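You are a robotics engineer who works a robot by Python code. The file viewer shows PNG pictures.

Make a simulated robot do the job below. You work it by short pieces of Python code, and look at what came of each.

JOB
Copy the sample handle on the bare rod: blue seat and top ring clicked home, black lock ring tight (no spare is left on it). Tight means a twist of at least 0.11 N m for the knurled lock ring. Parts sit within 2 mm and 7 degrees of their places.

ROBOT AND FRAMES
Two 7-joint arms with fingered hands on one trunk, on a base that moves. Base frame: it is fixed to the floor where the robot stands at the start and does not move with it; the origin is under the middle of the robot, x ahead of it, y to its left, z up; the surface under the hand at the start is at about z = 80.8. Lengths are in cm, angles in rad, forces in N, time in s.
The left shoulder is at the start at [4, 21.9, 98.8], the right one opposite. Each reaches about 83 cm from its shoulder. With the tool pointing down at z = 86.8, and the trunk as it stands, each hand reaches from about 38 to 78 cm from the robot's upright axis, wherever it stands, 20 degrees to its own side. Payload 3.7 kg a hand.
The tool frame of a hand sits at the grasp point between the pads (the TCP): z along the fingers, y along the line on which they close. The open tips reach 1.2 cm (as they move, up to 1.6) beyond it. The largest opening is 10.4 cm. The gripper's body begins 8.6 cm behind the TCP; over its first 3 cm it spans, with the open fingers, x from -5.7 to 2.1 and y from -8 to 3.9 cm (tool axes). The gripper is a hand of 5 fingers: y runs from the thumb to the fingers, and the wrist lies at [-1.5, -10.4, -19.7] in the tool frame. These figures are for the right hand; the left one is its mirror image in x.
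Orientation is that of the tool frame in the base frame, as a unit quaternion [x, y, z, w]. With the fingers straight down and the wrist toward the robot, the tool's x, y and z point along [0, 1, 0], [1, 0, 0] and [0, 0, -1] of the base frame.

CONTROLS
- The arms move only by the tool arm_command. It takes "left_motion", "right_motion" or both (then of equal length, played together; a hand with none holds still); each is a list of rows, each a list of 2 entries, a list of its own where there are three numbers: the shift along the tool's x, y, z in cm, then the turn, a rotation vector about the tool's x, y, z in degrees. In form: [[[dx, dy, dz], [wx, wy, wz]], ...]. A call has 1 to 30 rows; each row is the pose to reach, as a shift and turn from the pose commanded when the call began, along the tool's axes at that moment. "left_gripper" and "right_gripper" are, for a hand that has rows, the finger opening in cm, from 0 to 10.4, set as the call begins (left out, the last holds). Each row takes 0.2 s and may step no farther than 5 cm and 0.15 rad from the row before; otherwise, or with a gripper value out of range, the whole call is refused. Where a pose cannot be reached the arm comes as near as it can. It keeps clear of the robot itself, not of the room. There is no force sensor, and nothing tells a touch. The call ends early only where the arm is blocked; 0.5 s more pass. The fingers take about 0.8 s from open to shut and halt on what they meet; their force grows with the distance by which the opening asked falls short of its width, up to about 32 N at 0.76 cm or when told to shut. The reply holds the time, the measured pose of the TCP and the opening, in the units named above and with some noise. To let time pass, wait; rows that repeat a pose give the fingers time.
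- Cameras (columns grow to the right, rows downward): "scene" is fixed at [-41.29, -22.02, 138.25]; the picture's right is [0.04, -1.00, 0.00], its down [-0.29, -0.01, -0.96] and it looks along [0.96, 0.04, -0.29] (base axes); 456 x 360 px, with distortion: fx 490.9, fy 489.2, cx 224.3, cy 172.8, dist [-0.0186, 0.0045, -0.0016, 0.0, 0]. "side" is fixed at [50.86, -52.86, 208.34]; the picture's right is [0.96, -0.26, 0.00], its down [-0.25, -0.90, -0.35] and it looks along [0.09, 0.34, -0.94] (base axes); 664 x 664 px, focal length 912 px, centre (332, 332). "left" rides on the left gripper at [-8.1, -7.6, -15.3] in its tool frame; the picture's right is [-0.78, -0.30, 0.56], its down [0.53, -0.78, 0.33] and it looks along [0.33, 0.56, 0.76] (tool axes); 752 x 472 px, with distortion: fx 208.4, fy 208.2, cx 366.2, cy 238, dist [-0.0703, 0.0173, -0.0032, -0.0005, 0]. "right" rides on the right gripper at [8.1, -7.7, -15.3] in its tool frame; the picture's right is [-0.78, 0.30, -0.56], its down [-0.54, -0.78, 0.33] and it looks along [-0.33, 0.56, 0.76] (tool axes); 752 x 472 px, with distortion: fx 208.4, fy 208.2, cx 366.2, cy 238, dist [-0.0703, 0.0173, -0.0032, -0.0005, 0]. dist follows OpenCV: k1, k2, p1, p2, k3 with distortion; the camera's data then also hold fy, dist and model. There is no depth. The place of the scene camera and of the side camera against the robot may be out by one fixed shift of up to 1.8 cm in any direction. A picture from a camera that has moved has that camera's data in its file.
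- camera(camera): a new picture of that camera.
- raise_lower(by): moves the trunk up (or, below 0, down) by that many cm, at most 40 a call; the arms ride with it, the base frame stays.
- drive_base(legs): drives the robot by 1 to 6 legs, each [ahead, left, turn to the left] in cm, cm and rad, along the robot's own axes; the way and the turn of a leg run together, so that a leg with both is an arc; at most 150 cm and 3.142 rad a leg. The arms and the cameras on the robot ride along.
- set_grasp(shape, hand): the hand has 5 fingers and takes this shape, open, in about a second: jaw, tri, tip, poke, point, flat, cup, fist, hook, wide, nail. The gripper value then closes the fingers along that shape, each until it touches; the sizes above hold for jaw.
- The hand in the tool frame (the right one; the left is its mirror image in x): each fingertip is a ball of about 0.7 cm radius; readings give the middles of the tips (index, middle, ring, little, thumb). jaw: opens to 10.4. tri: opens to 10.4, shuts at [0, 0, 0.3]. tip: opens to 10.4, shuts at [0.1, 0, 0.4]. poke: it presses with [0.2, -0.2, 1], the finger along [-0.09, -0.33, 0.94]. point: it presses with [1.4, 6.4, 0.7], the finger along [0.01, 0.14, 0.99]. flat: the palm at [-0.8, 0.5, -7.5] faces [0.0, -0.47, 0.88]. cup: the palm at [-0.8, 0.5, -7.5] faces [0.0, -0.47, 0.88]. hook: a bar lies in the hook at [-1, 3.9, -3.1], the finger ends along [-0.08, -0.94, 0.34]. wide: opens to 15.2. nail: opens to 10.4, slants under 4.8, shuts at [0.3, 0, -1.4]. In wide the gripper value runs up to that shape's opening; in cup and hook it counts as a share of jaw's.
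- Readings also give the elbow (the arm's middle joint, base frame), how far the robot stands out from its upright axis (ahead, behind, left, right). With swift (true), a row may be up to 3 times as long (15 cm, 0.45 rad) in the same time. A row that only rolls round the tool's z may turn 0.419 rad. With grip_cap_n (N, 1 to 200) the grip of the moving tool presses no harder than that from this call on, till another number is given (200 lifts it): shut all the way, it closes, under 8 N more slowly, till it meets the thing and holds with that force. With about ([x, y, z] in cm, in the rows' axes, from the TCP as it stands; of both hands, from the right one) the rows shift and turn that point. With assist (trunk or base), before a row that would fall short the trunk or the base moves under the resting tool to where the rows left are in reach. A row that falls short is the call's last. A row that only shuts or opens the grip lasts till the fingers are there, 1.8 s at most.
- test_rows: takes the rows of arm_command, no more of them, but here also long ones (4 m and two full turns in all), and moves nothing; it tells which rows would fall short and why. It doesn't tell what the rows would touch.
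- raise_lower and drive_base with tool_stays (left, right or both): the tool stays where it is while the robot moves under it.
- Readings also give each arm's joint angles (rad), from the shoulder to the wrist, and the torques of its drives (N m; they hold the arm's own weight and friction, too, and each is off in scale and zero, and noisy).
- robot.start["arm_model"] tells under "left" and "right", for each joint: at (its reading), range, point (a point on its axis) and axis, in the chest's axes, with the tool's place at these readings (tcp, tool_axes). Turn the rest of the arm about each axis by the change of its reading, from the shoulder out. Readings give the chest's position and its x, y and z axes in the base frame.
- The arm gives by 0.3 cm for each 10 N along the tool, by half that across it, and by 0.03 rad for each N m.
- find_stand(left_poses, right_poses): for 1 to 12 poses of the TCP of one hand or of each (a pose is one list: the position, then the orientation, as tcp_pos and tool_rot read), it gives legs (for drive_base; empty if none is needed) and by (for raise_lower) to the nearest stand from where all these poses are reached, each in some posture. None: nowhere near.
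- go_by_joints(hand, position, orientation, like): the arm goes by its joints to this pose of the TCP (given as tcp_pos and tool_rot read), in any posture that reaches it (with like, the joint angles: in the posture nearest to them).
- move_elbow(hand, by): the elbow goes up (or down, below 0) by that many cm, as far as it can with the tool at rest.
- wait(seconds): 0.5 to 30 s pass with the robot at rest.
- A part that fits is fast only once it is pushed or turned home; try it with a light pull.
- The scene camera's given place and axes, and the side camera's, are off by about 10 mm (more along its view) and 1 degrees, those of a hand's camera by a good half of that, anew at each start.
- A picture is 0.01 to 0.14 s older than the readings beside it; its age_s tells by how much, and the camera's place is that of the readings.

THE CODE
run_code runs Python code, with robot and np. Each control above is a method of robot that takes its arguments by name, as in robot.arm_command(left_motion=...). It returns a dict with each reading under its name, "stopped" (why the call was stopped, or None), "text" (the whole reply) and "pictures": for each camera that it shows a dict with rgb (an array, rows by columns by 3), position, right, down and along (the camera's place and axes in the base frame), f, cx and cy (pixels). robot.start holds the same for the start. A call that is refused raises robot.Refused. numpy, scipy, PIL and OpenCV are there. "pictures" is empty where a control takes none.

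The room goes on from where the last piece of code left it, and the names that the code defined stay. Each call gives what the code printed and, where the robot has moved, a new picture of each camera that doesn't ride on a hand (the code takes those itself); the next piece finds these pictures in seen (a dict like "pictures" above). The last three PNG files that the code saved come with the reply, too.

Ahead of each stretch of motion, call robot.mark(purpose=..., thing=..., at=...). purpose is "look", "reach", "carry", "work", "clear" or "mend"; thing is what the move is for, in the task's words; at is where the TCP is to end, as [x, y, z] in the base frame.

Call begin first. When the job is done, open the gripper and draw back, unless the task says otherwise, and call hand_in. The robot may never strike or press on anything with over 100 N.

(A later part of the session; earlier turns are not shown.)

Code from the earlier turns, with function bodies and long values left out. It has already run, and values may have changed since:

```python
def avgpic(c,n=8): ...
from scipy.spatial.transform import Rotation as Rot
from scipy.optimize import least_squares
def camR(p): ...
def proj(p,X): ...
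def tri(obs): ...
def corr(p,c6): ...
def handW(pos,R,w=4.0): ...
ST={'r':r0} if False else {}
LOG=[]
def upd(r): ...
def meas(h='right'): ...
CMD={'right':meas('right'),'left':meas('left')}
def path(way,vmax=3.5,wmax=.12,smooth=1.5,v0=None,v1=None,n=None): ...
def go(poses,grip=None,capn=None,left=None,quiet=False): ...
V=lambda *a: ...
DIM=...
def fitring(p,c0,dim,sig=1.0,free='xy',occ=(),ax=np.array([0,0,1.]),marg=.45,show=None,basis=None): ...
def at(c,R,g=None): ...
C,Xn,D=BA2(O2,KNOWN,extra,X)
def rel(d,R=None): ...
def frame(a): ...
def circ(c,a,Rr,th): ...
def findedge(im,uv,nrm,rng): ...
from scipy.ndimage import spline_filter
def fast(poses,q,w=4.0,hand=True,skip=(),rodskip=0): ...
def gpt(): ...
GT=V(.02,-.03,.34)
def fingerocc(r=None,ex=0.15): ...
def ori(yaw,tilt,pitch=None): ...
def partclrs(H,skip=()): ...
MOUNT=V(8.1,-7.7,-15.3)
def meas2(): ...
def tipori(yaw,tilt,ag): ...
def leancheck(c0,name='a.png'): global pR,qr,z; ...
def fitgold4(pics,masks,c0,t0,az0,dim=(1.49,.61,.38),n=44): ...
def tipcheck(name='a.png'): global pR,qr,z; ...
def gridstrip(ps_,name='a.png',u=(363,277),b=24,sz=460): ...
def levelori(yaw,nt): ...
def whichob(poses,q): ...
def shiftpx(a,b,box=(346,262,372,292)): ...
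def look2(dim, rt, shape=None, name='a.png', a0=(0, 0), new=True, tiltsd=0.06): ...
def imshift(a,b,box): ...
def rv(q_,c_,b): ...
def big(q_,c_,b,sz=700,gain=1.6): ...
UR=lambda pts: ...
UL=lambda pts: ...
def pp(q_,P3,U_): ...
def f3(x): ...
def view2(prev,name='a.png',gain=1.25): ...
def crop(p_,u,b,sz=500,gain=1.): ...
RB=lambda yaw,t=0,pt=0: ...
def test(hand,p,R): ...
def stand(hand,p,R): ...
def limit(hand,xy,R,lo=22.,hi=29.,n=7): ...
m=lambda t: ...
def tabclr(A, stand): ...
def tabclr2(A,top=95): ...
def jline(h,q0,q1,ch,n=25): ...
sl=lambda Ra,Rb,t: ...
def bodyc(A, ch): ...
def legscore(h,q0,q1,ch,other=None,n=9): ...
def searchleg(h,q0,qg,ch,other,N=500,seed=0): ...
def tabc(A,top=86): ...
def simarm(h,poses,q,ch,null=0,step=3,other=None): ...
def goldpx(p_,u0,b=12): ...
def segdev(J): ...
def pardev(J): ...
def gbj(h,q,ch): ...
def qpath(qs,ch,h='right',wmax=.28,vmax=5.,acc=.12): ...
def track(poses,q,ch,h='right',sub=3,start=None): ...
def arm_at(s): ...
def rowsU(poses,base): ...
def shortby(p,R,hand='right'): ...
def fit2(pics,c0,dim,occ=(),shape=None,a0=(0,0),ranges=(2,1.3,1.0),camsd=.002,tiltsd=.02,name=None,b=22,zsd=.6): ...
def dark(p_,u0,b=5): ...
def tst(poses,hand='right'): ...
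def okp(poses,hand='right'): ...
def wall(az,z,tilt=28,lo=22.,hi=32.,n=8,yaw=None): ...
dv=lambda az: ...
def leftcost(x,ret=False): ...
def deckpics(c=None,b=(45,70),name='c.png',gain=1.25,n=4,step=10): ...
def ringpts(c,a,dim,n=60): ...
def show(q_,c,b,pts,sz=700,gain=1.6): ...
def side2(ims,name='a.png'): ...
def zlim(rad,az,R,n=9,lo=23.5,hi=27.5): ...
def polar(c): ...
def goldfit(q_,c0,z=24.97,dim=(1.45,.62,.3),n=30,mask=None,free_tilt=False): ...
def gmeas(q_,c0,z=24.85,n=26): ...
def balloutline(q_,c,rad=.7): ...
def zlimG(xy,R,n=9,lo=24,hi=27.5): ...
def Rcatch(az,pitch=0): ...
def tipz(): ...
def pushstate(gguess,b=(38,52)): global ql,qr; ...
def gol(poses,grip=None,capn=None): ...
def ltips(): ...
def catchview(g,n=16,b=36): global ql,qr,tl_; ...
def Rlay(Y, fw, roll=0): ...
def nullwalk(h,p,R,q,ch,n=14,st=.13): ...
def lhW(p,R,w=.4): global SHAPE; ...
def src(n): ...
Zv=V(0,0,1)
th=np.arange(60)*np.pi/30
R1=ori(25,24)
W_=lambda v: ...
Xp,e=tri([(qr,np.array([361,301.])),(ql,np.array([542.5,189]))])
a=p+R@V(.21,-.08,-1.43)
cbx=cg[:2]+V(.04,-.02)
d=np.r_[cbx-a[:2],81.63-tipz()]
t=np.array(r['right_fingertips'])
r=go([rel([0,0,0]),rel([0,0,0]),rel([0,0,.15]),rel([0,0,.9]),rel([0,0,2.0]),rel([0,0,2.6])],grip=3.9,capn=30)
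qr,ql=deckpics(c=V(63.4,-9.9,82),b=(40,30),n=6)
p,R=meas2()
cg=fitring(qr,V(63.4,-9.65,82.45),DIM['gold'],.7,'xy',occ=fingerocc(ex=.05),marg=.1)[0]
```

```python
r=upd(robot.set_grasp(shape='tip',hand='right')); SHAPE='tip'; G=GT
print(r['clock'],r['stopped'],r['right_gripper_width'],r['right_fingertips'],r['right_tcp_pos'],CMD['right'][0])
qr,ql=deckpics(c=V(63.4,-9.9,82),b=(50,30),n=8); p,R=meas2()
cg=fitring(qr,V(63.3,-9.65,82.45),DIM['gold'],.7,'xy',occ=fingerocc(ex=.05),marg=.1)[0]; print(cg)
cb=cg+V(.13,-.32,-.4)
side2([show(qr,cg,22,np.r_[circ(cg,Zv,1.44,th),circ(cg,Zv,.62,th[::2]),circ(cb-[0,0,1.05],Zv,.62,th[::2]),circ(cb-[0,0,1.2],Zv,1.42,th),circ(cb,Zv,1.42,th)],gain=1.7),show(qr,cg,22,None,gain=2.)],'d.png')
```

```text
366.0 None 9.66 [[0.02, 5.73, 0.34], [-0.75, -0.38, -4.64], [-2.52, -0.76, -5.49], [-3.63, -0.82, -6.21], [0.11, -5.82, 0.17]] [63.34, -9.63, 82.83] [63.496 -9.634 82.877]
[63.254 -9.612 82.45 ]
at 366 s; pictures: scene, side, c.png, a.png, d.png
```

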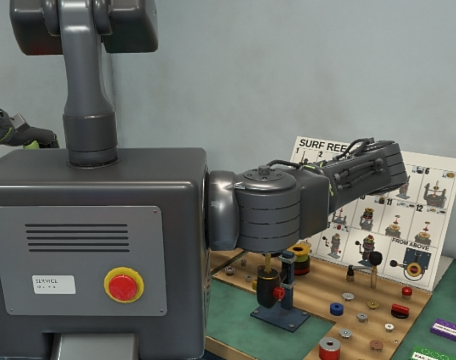

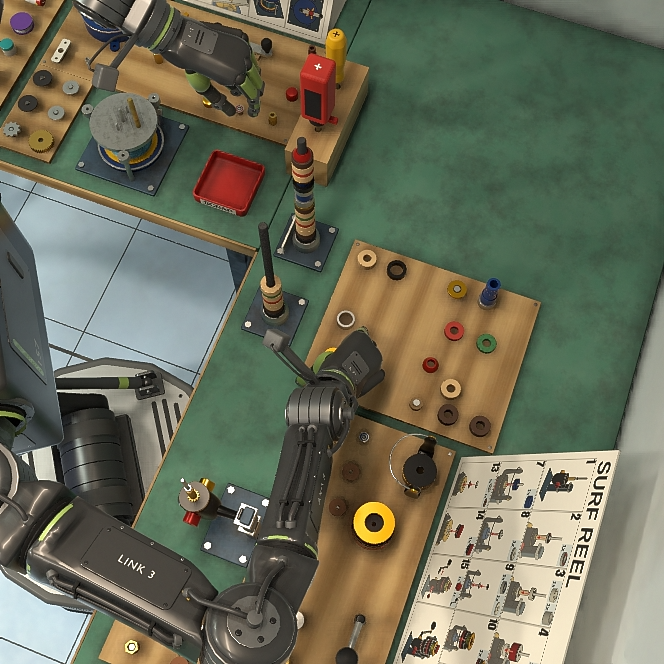

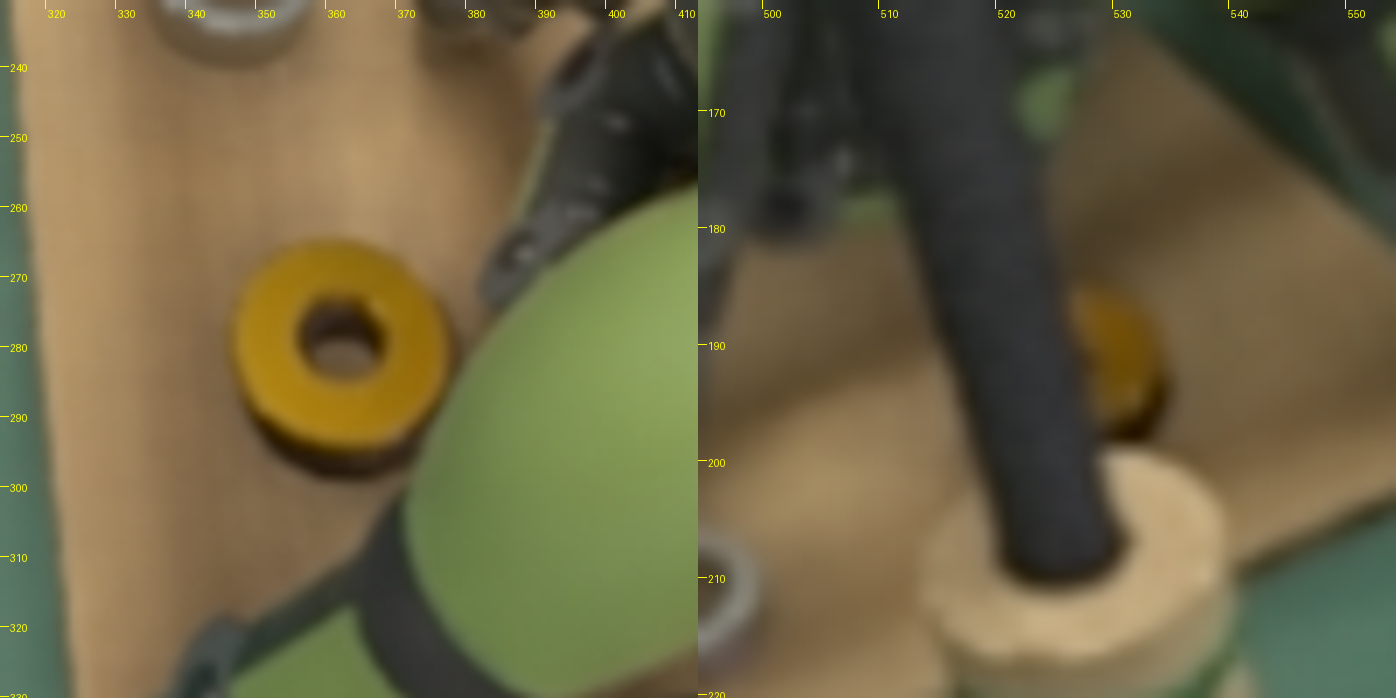

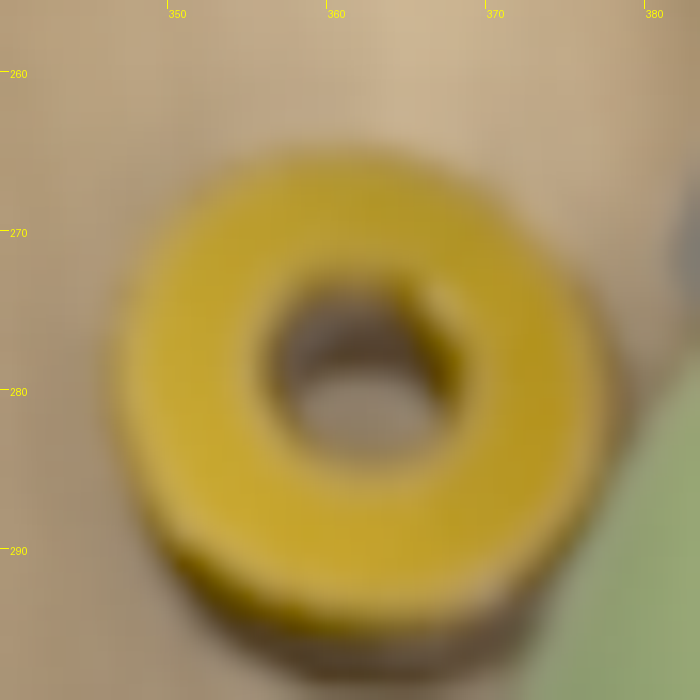

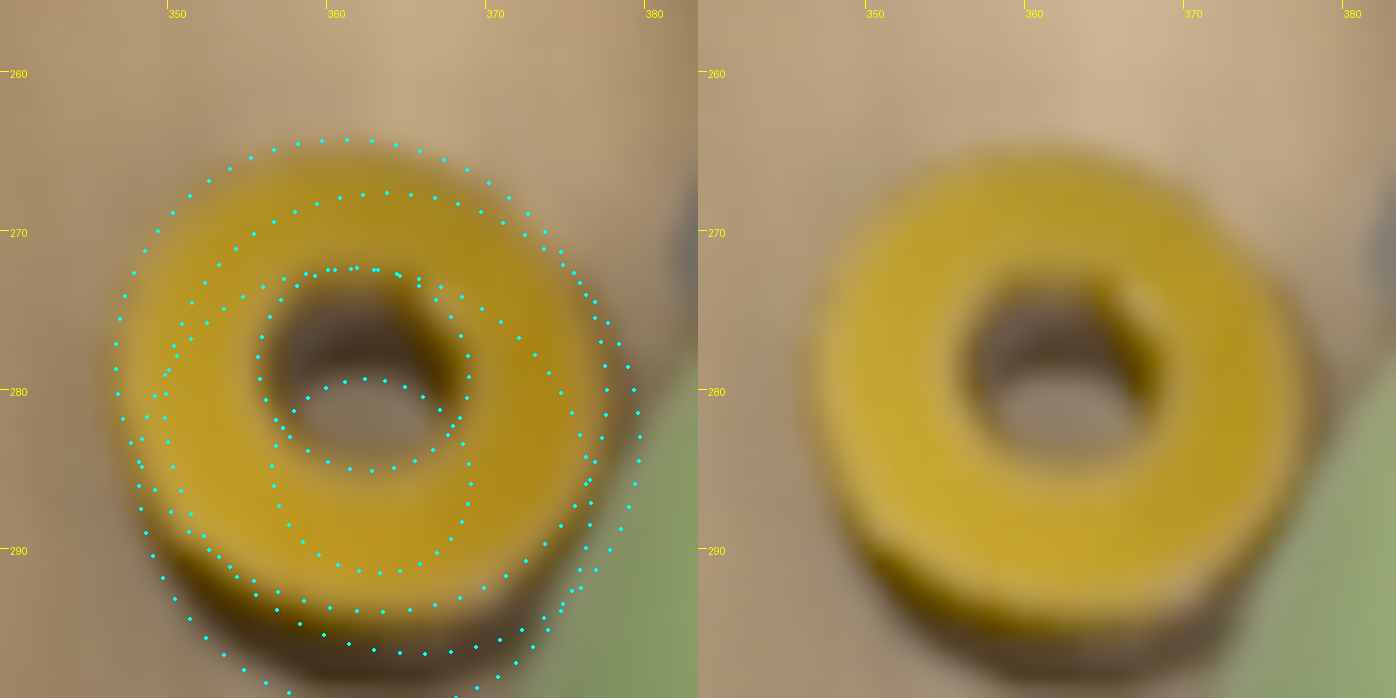

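```python
def hz(R_):
    y=R_[:,1].copy(); y[2]=0; y/=np.linalg.norm(y); return np.cross(Zv,y),y
ex,ey=hz(R1)
IDX=V(.03,2.67,.35)
cgw=cg.copy(); cbw=cg+V(.13,-.32,-.4)
ER=V(-.14,0,0)
Rp=ori(28,17)
pos=lambda x,y,z,R_,g=IDX: at(np.r_[(cbw+ex*x+ey*y)[:2],z]-ER,R_,g)
way=[CMD['right'],pos(.6,2.4,83.6,sl(R1,Rp,.3)),pos(2.5,.9,83.5,sl(R1,Rp,.8)),pos(3.1,0,82.7,Rp),pos(3.0,0,82.08,Rp)]
P=path(way,vmax=1.5,smooth=.4)
q0=np.array(ST['r']['right_joint angles'])
q,b=fast(P,q0,3.9,skip=('brown2',)); print(len(P),b,np.round(q,2))
for pp_,RR_ in P: print(np.round([(pp_+RR_@IDX-cbw)@ex,(pp_+RR_@IDX-cbw)@ey,(pp_+RR_@IDX)[2]],2),partclrs(handW(pp_,RR_,3.9)))
```

```text
5 {'arm': 5.4, 'rod': 7.5, 'hand': 8.0, 'part': 2.59, 'mg': 0.48, 'q6': -0.64, 'er': 0.0, 'ez': 110.7} [ 1.53  0.78 -1.93  2.03  0.89 -0.64  1.2 ]
[ 0.56  2.58 83.33] {}
[ 1.4   1.85 83.55] {}
[ 2.38  1.03 83.42] {}
[ 2.93  0.27 82.71] {}
[ 2.94  0.13 82.08] {}
at 366 s; pictures: none, as the robot has not moved
```

```python
R2=ori(25,27)
P2=[pos(2.6,0,82.05,Rp),pos(2.25,0,82.05,Rp),pos(1.95,0,82.05,Rp),pos(1.95,0,82.05,Rp),pos(2.55,.25,82.15,Rp),pos(2.45,1.4,82.2,sl(Rp,R2,.3)),pos(1.5,2.45,82.2,sl(Rp,R2,.65)),pos(.4,2.68,82.2,sl(Rp,R2,.92)),pos(-.1,2.68,82.2,R2)]
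q,b=fast(P+P2,q0,3.9,skip=('brown2',)); print(b,[partclrs(handW(pp_,RR_,3.9)) for pp_,RR_ in P2])
robot.mark(purpose='mend',thing='gold ring',at=np.round(P2[-1][0],1).tolist())
r=go(P+P2,grip=3.9)
qr,ql=deckpics(c=V(63.4,-9.9,82),b=(40,30),n=8); p,R=meas2(); print(tipz())
cg=fitring(qr,cbw+[0,0,.4],DIM['gold'],.7,'xy',occ=fingerocc(ex=.05),marg=.1)[0]; print(cg,cbw,gpt())
cb=cg+V(0,0,-.4)
side2([show(qr,cg,22,np.r_[circ(cg,Zv,1.44,th),circ(cg,Zv,.62,th[::2]),circ(cb-[0,0,1.0],Zv,.62,th[::2]),circ(cb-[0,0,1.15],Zv,1.40,th)],gain=1.7),show(qr,cg,22,None,gain=2.)],'d.png')
```

```text
{'arm': 5.4, 'rod': 7.5, 'hand': 6.1, 'part': 1.69, 'mg': 0.48, 'q6': -0.64, 'er': 0.0, 'ez': 111.4} [{}, {}, {}, {}, {}, {}, {}, {}, {}]
t 369.9 stop None tcp [ 63.56 -10.08  82.46] err [-0.093  0.106 -0.038] rot [-0.37 -0.01 -0.12] w 3.76 elbow [43.94, -46.92, 111.26] chest z 112.4
   q [1.55, 0.813, -1.977, 1.868, 1.225, -0.408, 0.963] tq [13.57, -1.0, 6.49, 1.06, 0.0, 0.56, -0.02] tips [-0.07, 2.61, 0.46] [0.04, -2.69, 0.3]
82.11376769020026
[63.7   -9.881 82.45 ] [63.384 -9.932 82.05 ] [63.46  -9.938 82.165]
at 370 s; pictures: scene, side, c.png, a.png, d.png
```

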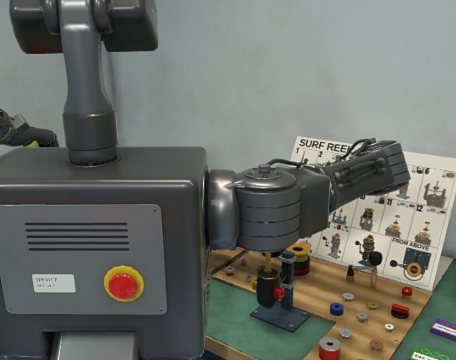

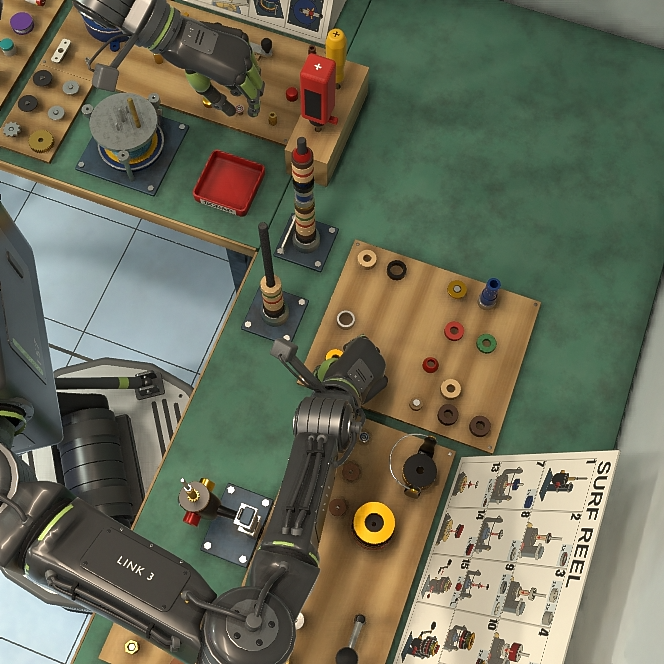

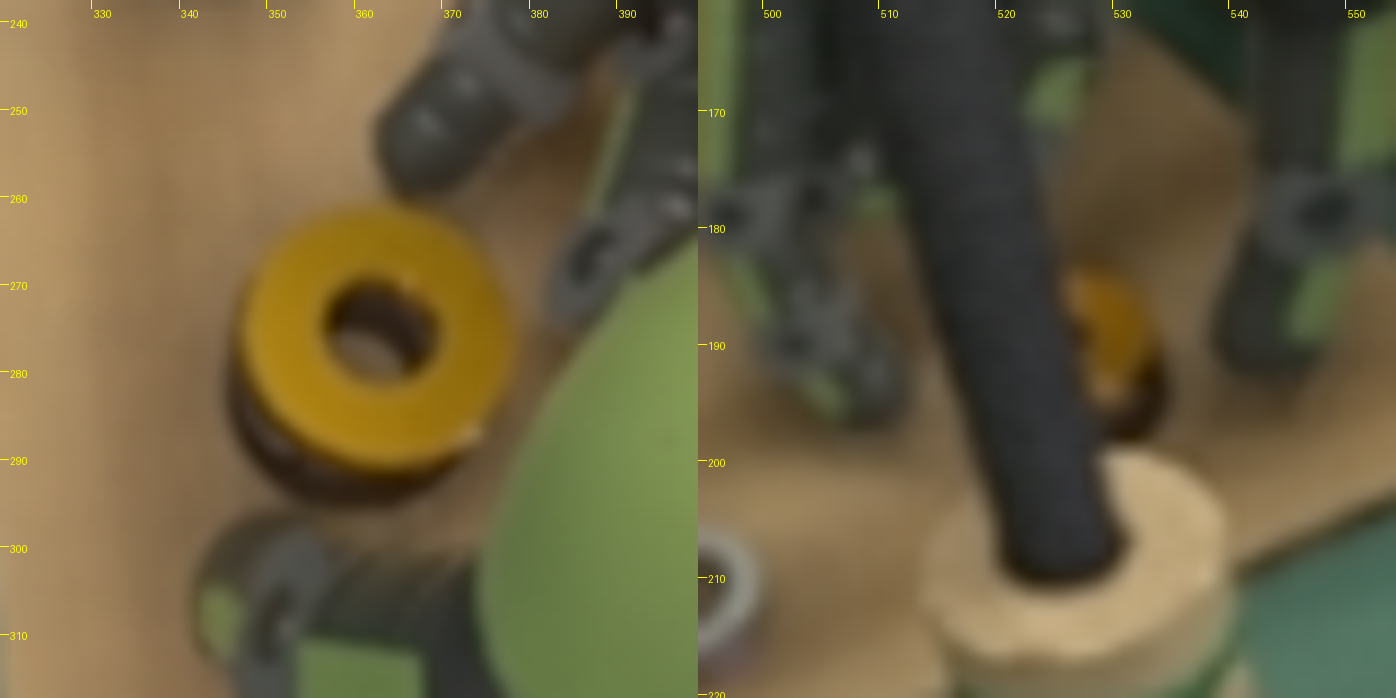

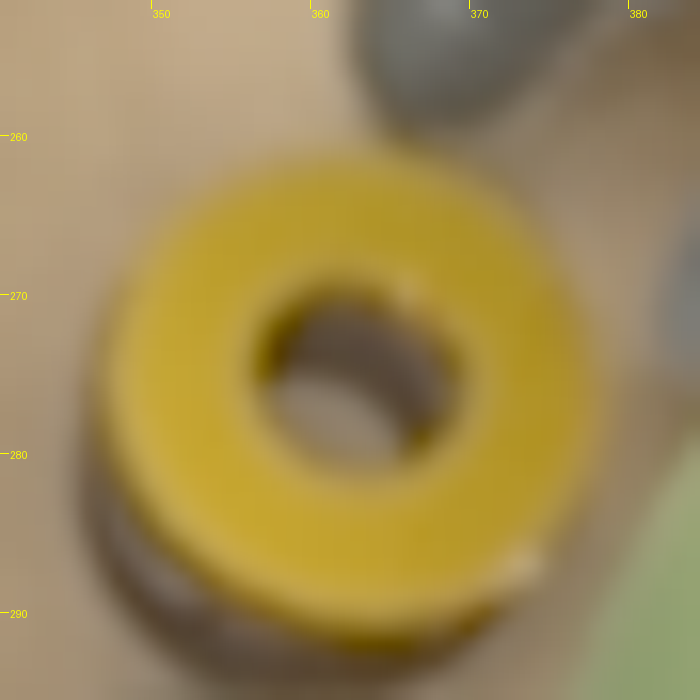

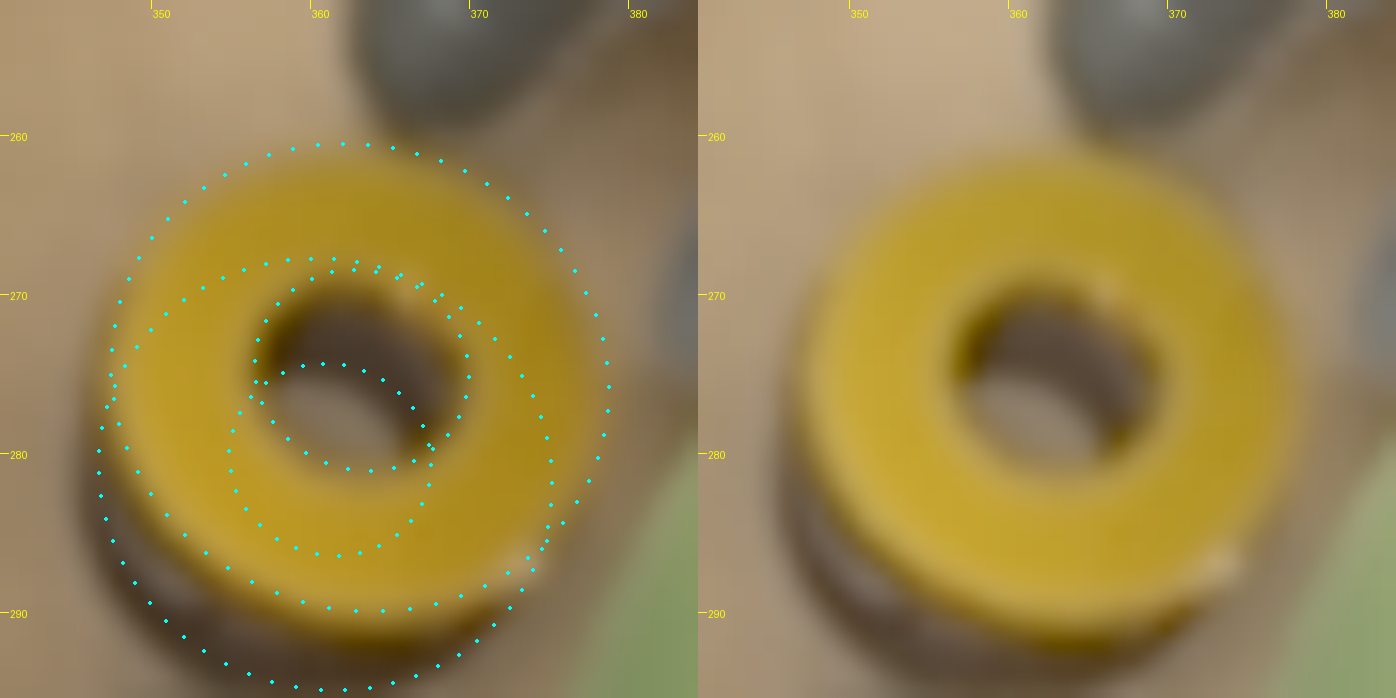

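```python
def fitcircs(q_,c0,circs,rngs=(2,1.3,1.0,1.0),dr=True):
    """circs: list of (dz,R,angles,sign of dr)"""
    im=[spline_filter(np.asarray(q_['rgb'],float)[...,i],3) for i in range(3)]; x=np.r_[c0[:2],0.]
    def pts(x,e=0): return np.concatenate([circ(V(x[0],x[1],c0[2]+dz),Zv,Rr+s*x[2],t+e) for dz,Rr,t,s in circs])
    for rng in rngs:
        A=proj(q_,pts(x)); t=proj(q_,pts(x,.01))-A; t/=np.linalg.norm(t,axis=1,keepdims=True); nr=np.c_[-t[:,1],t[:,0]]
        off,w=findedge(im,A,nr,rng); U=A+off[:,None]*nr
        x=least_squares(lambda x:np.r_[((proj(q_,pts(x))-U)*nr).sum(1)*np.sqrt(w)/.3,x[2]/.03],x,loss='cauchy').x
    return x,pts(x)
def azof(q_,c):
    e1,e2=frame(Zv); v=q_['position']-c; return np.arctan2(v@e2,v@e1)
def stackfit(q_,cg,name='d.png',b=24):
    az=azof(q_,cg); L=np.linspace
    xg,pg=fitcircs(q_,cg,[(0,1.43,az+np.pi+L(-1.4,1.4,30),1),(-.38,1.43,az+L(-1.2,1.2,26),1),(0,.62,az+L(-1,1,12),0),(-.38,.62,az+np.pi+L(-1,1,12),0)])
    xb,pb=fitcircs(q_,V(xg[0],xg[1],cg[2]),[(-1.6,1.41,az+L(-1.3,1.3,30),1),(-1.45,.62,az+np.pi+L(-.8,.8,14),0)])
    ex,ey=hz(meas()[1]); d=np.r_[xg[:2]-xb[:2],0]
    print('gold',np.round(xg,3),'brown',np.round(xb,3),'gold-brown in hand x,y: %.3f %.3f'%(d@ex,d@ey))
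    side2([show(q_,cg-[0,0,.5],b,np.r_[pg,pb],gain=1.7),show(q_,cg-[0,0,.5],b,None,gain=2.)],name); return xg,xb
xg,xb=stackfit(qr,cg)
```

```text
gold [63.71  -9.877 -0.042] brown [63.535 -9.859 -0.006] gold-brown in hand x,y: -0.090 0.151
at 370 s; pictures: a.png, d.png
```

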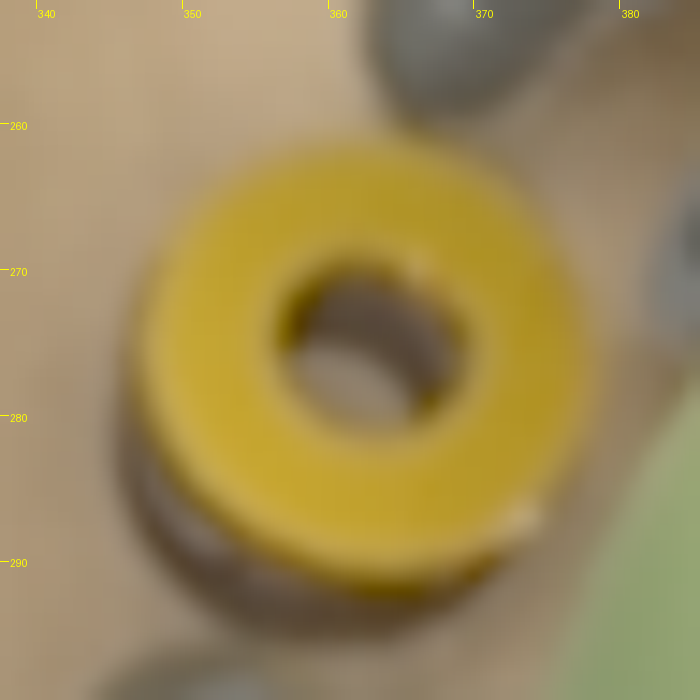

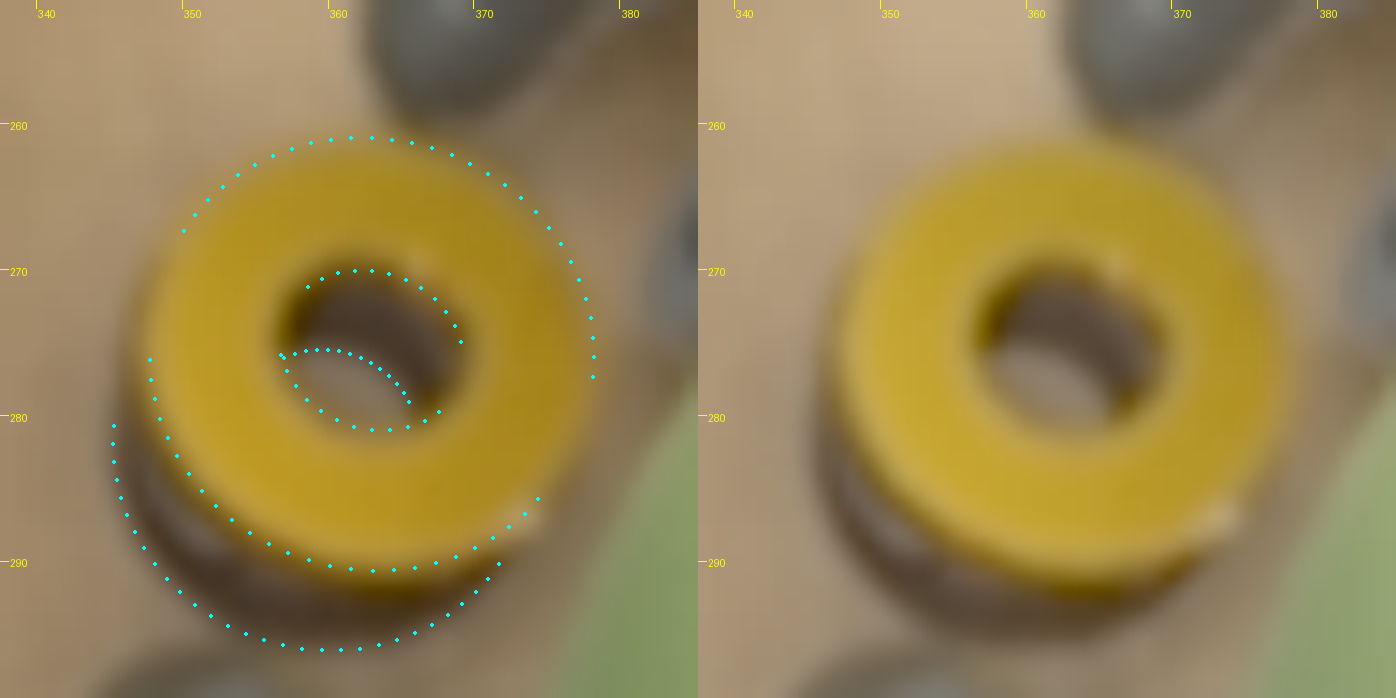

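```python
R3=ori(3,27); p,R=meas2(); err=p-CMD['right'][0]; print(err)
c=V((xg[0]+2*xb[0])/3,(xg[1]+2*xb[1])/3,82.1)
g0=CMD['right'][0]+CMD['right'][1]@G; g1=c-V(-.13,.03,-.04)
P=[at(g0+(g1-g0)*s_,sl(R2,R3,s_)) for s_ in (.2,.52,.83,1)]
q,b=fast(P,np.array(ST['r']['right_joint angles']),3.9,skip=('brown2',)); print(b,np.round(q,2)); assert b['arm']>2.2
r=go(P,quiet=True); p,R=meas2(); print(p+R@G,c,tipz())
r=go([CMD['right']]*3,grip=2.65,capn=2.5,quiet=True); t=np.array(r['right_fingertips']); print(r['clock'],r['right_gripper_width'],'gap',np.linalg.norm(t[0]-t[4]),t[0],t[4],tipz())
qr,ql=deckpics(c=V(63.6,-9.9,82),b=(40,30),n=8); p,R=meas2()
xg,xb=stackfit(qr,V(xb[0],xb[1],82.45))
```

```text
[-0.142  0.146 -0.096]
{'arm': 3.7, 'rod': 7.6, 'hand': 6.2, 'part': 2.83, 'mg': 0.49, 'q6': -0.78, 'er': 0.0, 'ez': 106.8} [ 1.33  0.83 -1.74  2.02  0.62 -0.78  1.69]
[63.513 -9.712 82.078] [63.593 -9.865 82.1  ] 82.1853426046574
372.5 2.73 gap 4.021616590377556 [0.04 2.08 0.42] [ 0.01 -1.94  0.31] 82.2367476918768
gold [63.759 -9.926 -0.022] brown [63.705 -9.904  0.018] gold-brown in hand x,y: -0.025 0.053
at 372 s; pictures: scene, side, c.png, a.png, d.png
```

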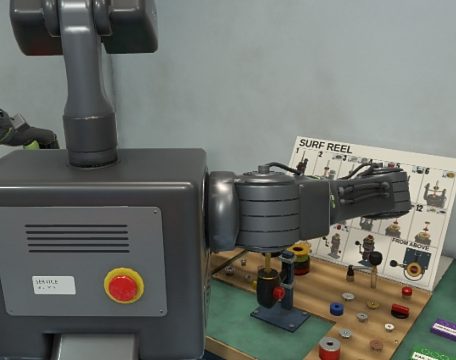

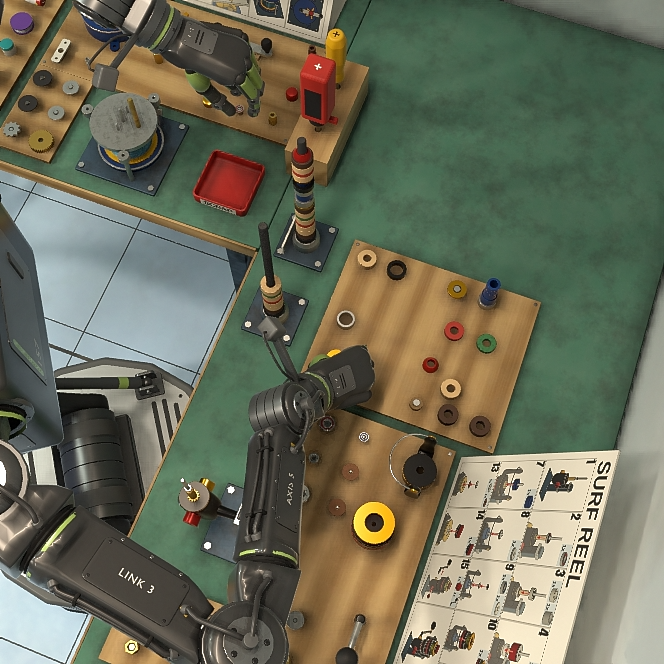

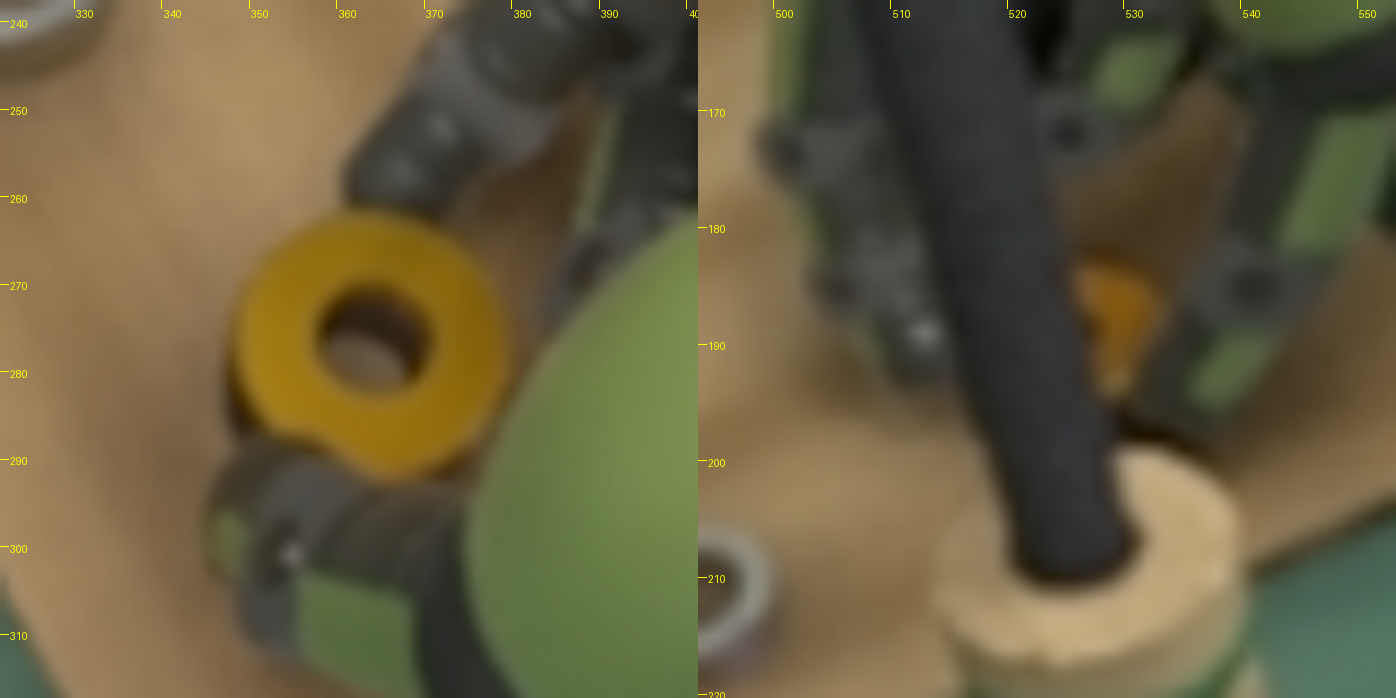

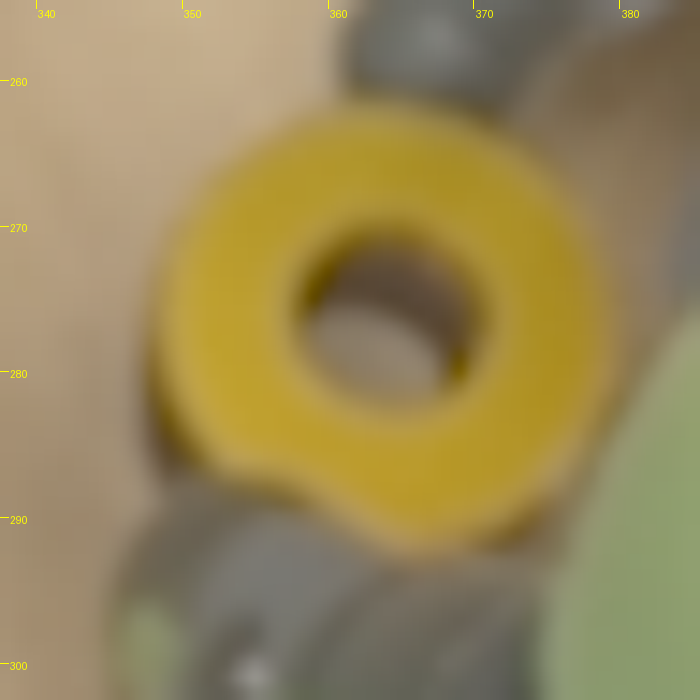

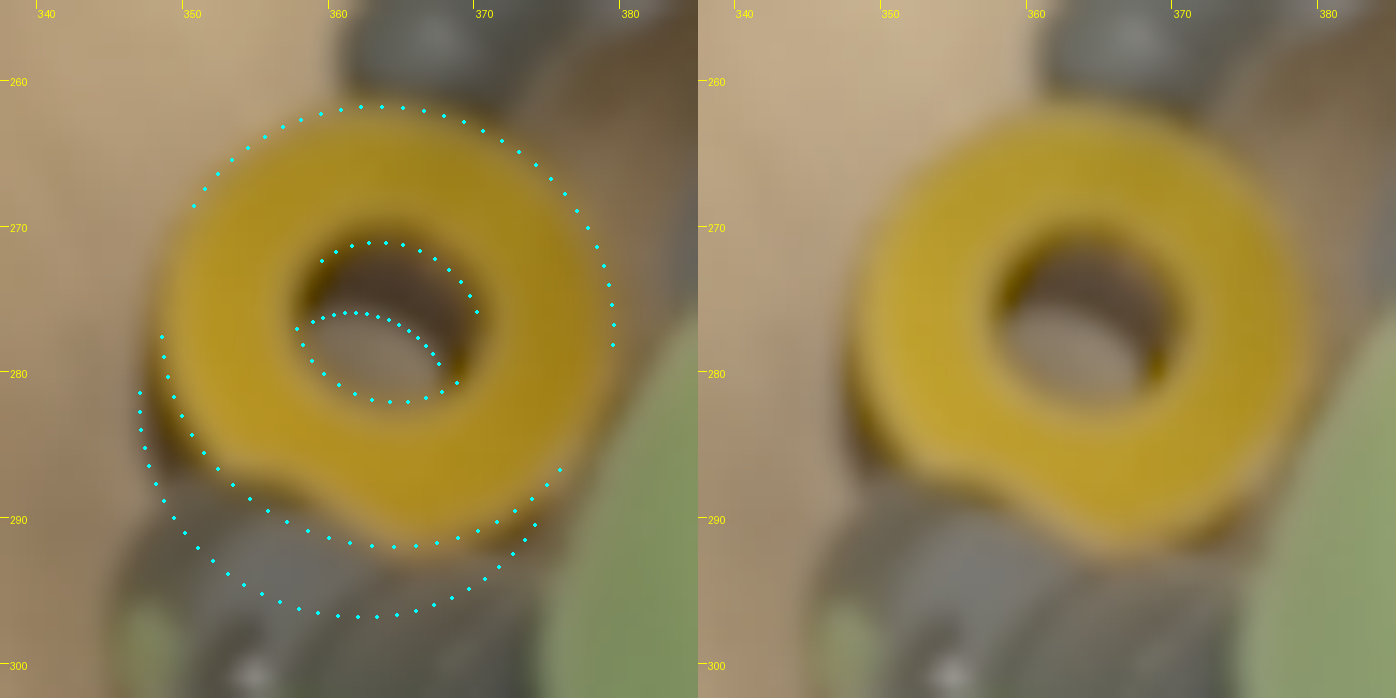

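```python
CR=np.array([[-0.78,0.30,-0.56],[-0.54,-0.78,0.33],[-0.33,0.56,0.76]])
pr=ST['pics'][0]; p,R=meas(); print(camR(pr)@R)
def picpose(pr):
    _,R=meas(); return np.array(pr['position'])-R@MOUNT,R
p,R=picpose(pr); ex,ey=hz(R)
a=p+R@V(.03,.02,.36); c=V((xg[0]+xb[0])/2,(xg[1]+xb[1])/2,0); d=c-a; print(p,meas2()[0],meas()[0],'ring rel. tips',d@ex,d@ey)
```

```text
[[-0.777  0.297 -0.555]
 [-0.535 -0.776  0.334]
 [-0.332  0.556  0.762]]
[63.578 -9.908 82.397] [63.578 -9.908 82.397] [63.46 -9.96 82.55] ring rel. tips -0.20575234336864837 0.13311607062805325
at 372 s; pictures: none, as the robot has not moved
```

```python
robot.mark(purpose='reach',thing='brown ring',at=np.round(meas()[0]+[0,0,-.65],1).tolist())
d=ex*(-.19)+ey*.03+[0,0,-.68]
go([rel([0,0,0]),rel([0,0,0]),rel(d*[.6,.6,.3]),rel(d*[1,1,.7]),rel(d)],grip=3.4,quiet=True); print('tip z',tipz(),ST['r']['right_gripper_width'],ST['r']['right_joint torques'][:2])
pr=avgpic('right',4); qr=corr(pr,C['right']); p,R=picpose(pr)
xg,xb=stackfit(qr,V(xb[0],xb[1],82.45),name='b.png')
a=p+R@V(.03,.02,.36); c=V((xg[0]+xb[0])/2,(xg[1]+xb[1])/2,0); d=c-a; print('ring rel. tips',d@ex,d@ey,a)
```

```text
tip z 81.73919010844183 3.5 [10.84, -0.22]
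gold [ 63.798 -10.041  -0.027] brown [ 63.733 -10.026  -0.009] gold-brown in hand x,y: -0.018 0.064
ring rel. tips -0.17832591039547185 0.1041303328525498 [63.652 -9.86  81.686]
at 374 s; pictures: scene, side, a.png, b.png
```

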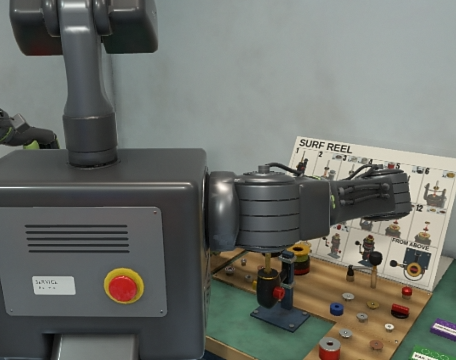

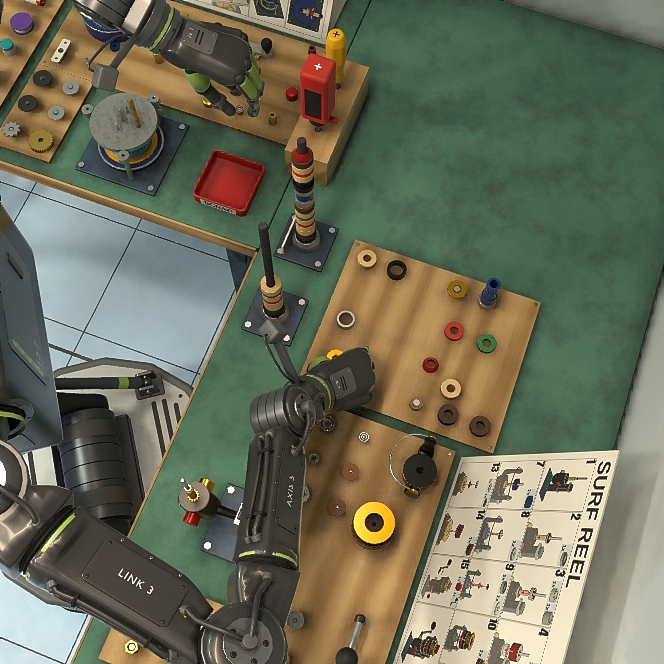

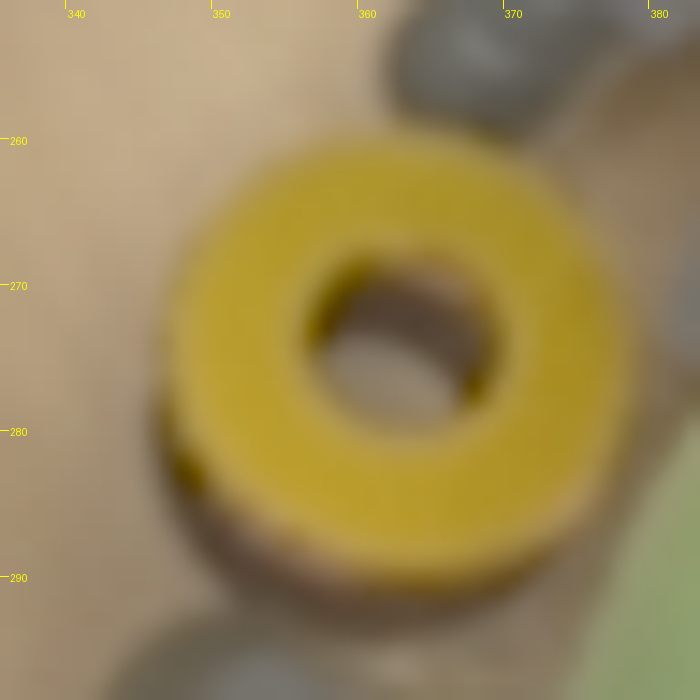

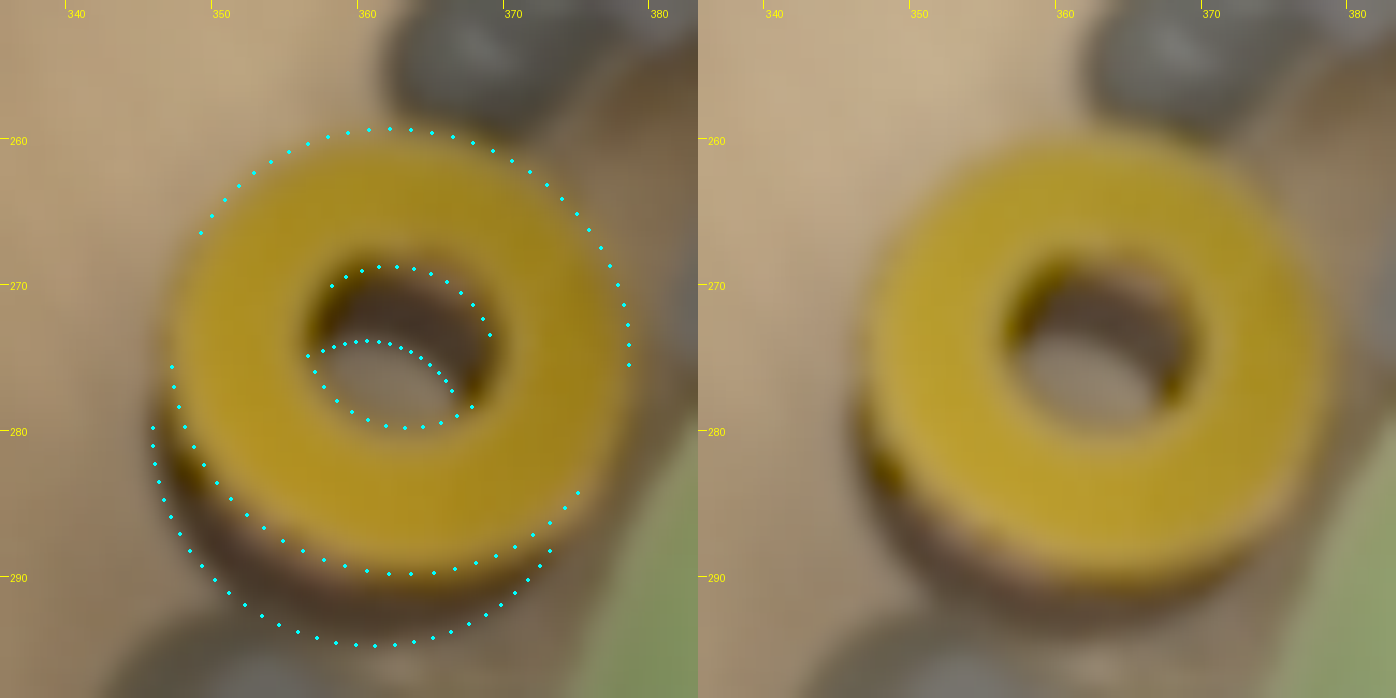

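```python
for l in LOG[-5:]: print(l['clock'],l['right_tcp_pos'],l['right_joint torques'],l['right_fingertips'][0],l['right_fingertips'][4])
print(CMD['right'][0])
rr_=robot.camera(camera='right'); print([k for k in rr_.keys()])
Ms=[]
for l in range(3):
    rr_=robot.camera(camera='right'); pc_=rr_['pictures']['right']
    if 'right_tool_rot' in rr_: Ms.append(camR(pc_)@Rot.from_quat(rr_['right_tool_rot']).as_matrix())
print(Ms)
u_,_,vt=np.linalg.svd(CR); CR=u_@vt; print(CR)
def picpose(pr):
    R=camR(pr).T@CR; u_,_,vt=np.linalg.svd(R); R=u_@vt; return np.array(pr['position'])-R@MOUNT,R
p,R=picpose(pr); a=p+R@V(.03,.02,.36); d=c-a; print('ring rel. tips',d@ex,d@ey,a)
qr,ql=deckpics(c=V(63.7,-9.9,81.5),b=(60,35),n=6,gain=1.7)
```

```text
366.0 [63.34, -9.63, 82.83] [13.29, -0.44, 6.08, 1.43, -0.14, 0.63, -0.03] [0.02, 5.73, 0.34] [0.11, -5.82, 0.17]
369.9 [63.56, -10.08, 82.46] [13.57, -1.0, 6.49, 1.06, 0.0, 0.56, -0.02] [-0.07, 2.61, 0.46] [0.04, -2.69, 0.3]
371.1 [63.46, -9.96, 82.53] [11.86, 1.18, 6.18, 2.38, -0.56, 0.38, -0.03] [-0.07, 2.61, 0.46] [0.04, -2.69, 0.3]
372.5 [63.46, -9.96, 82.55] [12.03, 0.03, 5.94, 2.69, -0.46, 0.29, -0.03] [0.04, 2.08, 0.42] [0.01, -1.94, 0.31]
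374.4 [63.61, -10.01, 82.02] [10.84, -0.22, 4.19, 1.49, -0.22, 0.07, -0.17] [-0.02, 2.38, 0.41] [0.15, -2.39, 0.29]
[ 63.802 -10.253  81.754]
['stopped', 'text', 'taken', 'pictures']
[]
[[-0.775  0.299 -0.557]
 [-0.538 -0.775  0.332]
 [-0.332  0.557  0.761]]
ring rel. tips -0.07335689315192048 0.14114513558045158 [63.621 -9.967 81.67 ]
at 374 s; pictures: c.png
```

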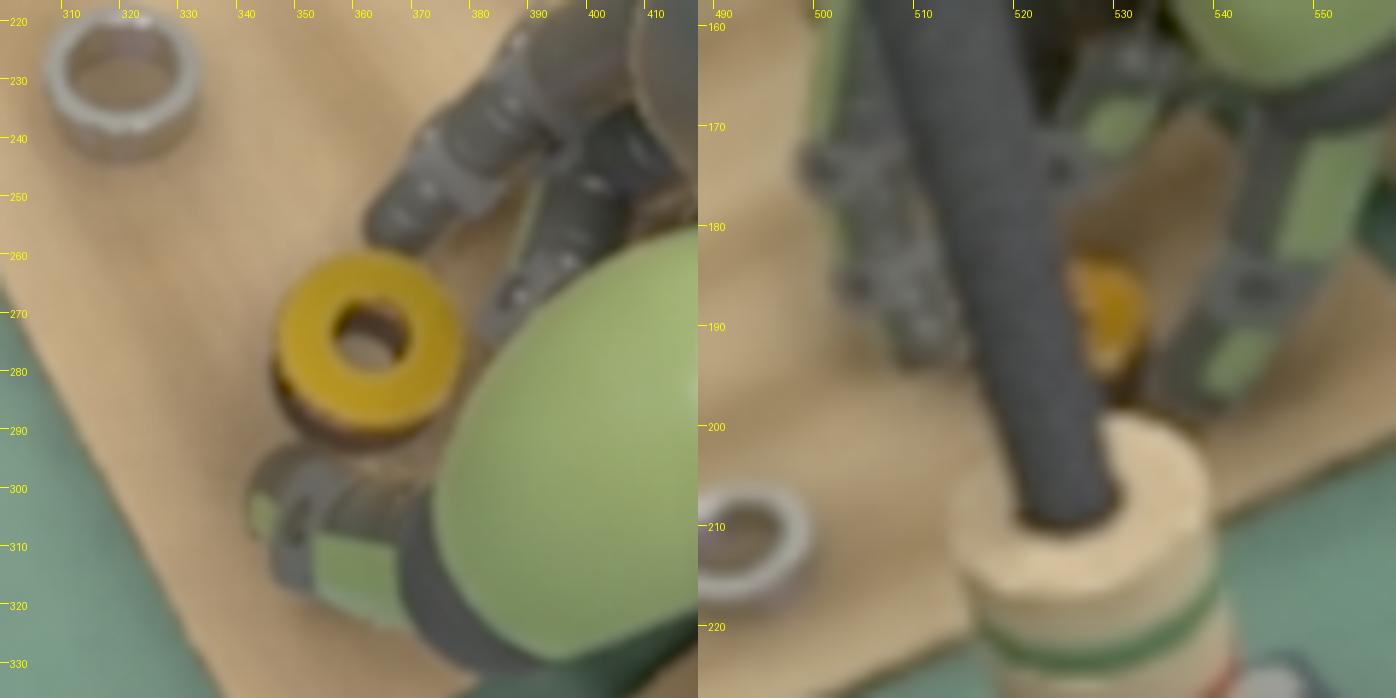

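```python
r=go([rel([0,0,.2])]*4,grip=2.3,capn=3.2); t=np.array(r['right_fingertips']); print(r['clock'],r['right_gripper_width'],'gap',np.linalg.norm(t[0]-t[4]),tipz())
pr=avgpic('right',6); qr=corr(pr,C['right']); p,R=picpose(pr); PR0=pr
xg,xb=stackfit(qr,V(xb[0],xb[1],82.45),name='b.png')
a=p+R@V(.03,.02,.36); c=V((xg[0]+xb[0])/2,(xg[1]+xb[1])/2,0); d=c-a; print('ring rel. tips',d@ex,d@ey,a)
```

```text
t 375.7 stop None tcp [ 63.67 -10.09  81.99] err [-0.132  0.163  0.036] rot [ 0.25 -0.    0.16] w 2.79 elbow [43.01, -47.17, 106.17] chest z 112.11
   q [1.33, 0.841, -1.744, 2.033, 0.613, -0.775, 1.695] tq [11.21, 0.72, 5.34, 2.07, -0.52, 0.06, -0.09] tips [0.01, 1.89, 0.29] [0.13, -2.14, 0.25]
375.7 2.79 gap 4.031984622986551 81.78196879452479
gold [ 63.619 -10.059  -0.023] brown [ 63.555 -10.026  -0.012] gold-brown in hand x,y: -0.037 0.063
ring rel. tips -0.1364140246265712 0.009072003724936108 [63.571 -9.907 81.62 ]
at 376 s; pictures: scene, side, a.png, b.png
```

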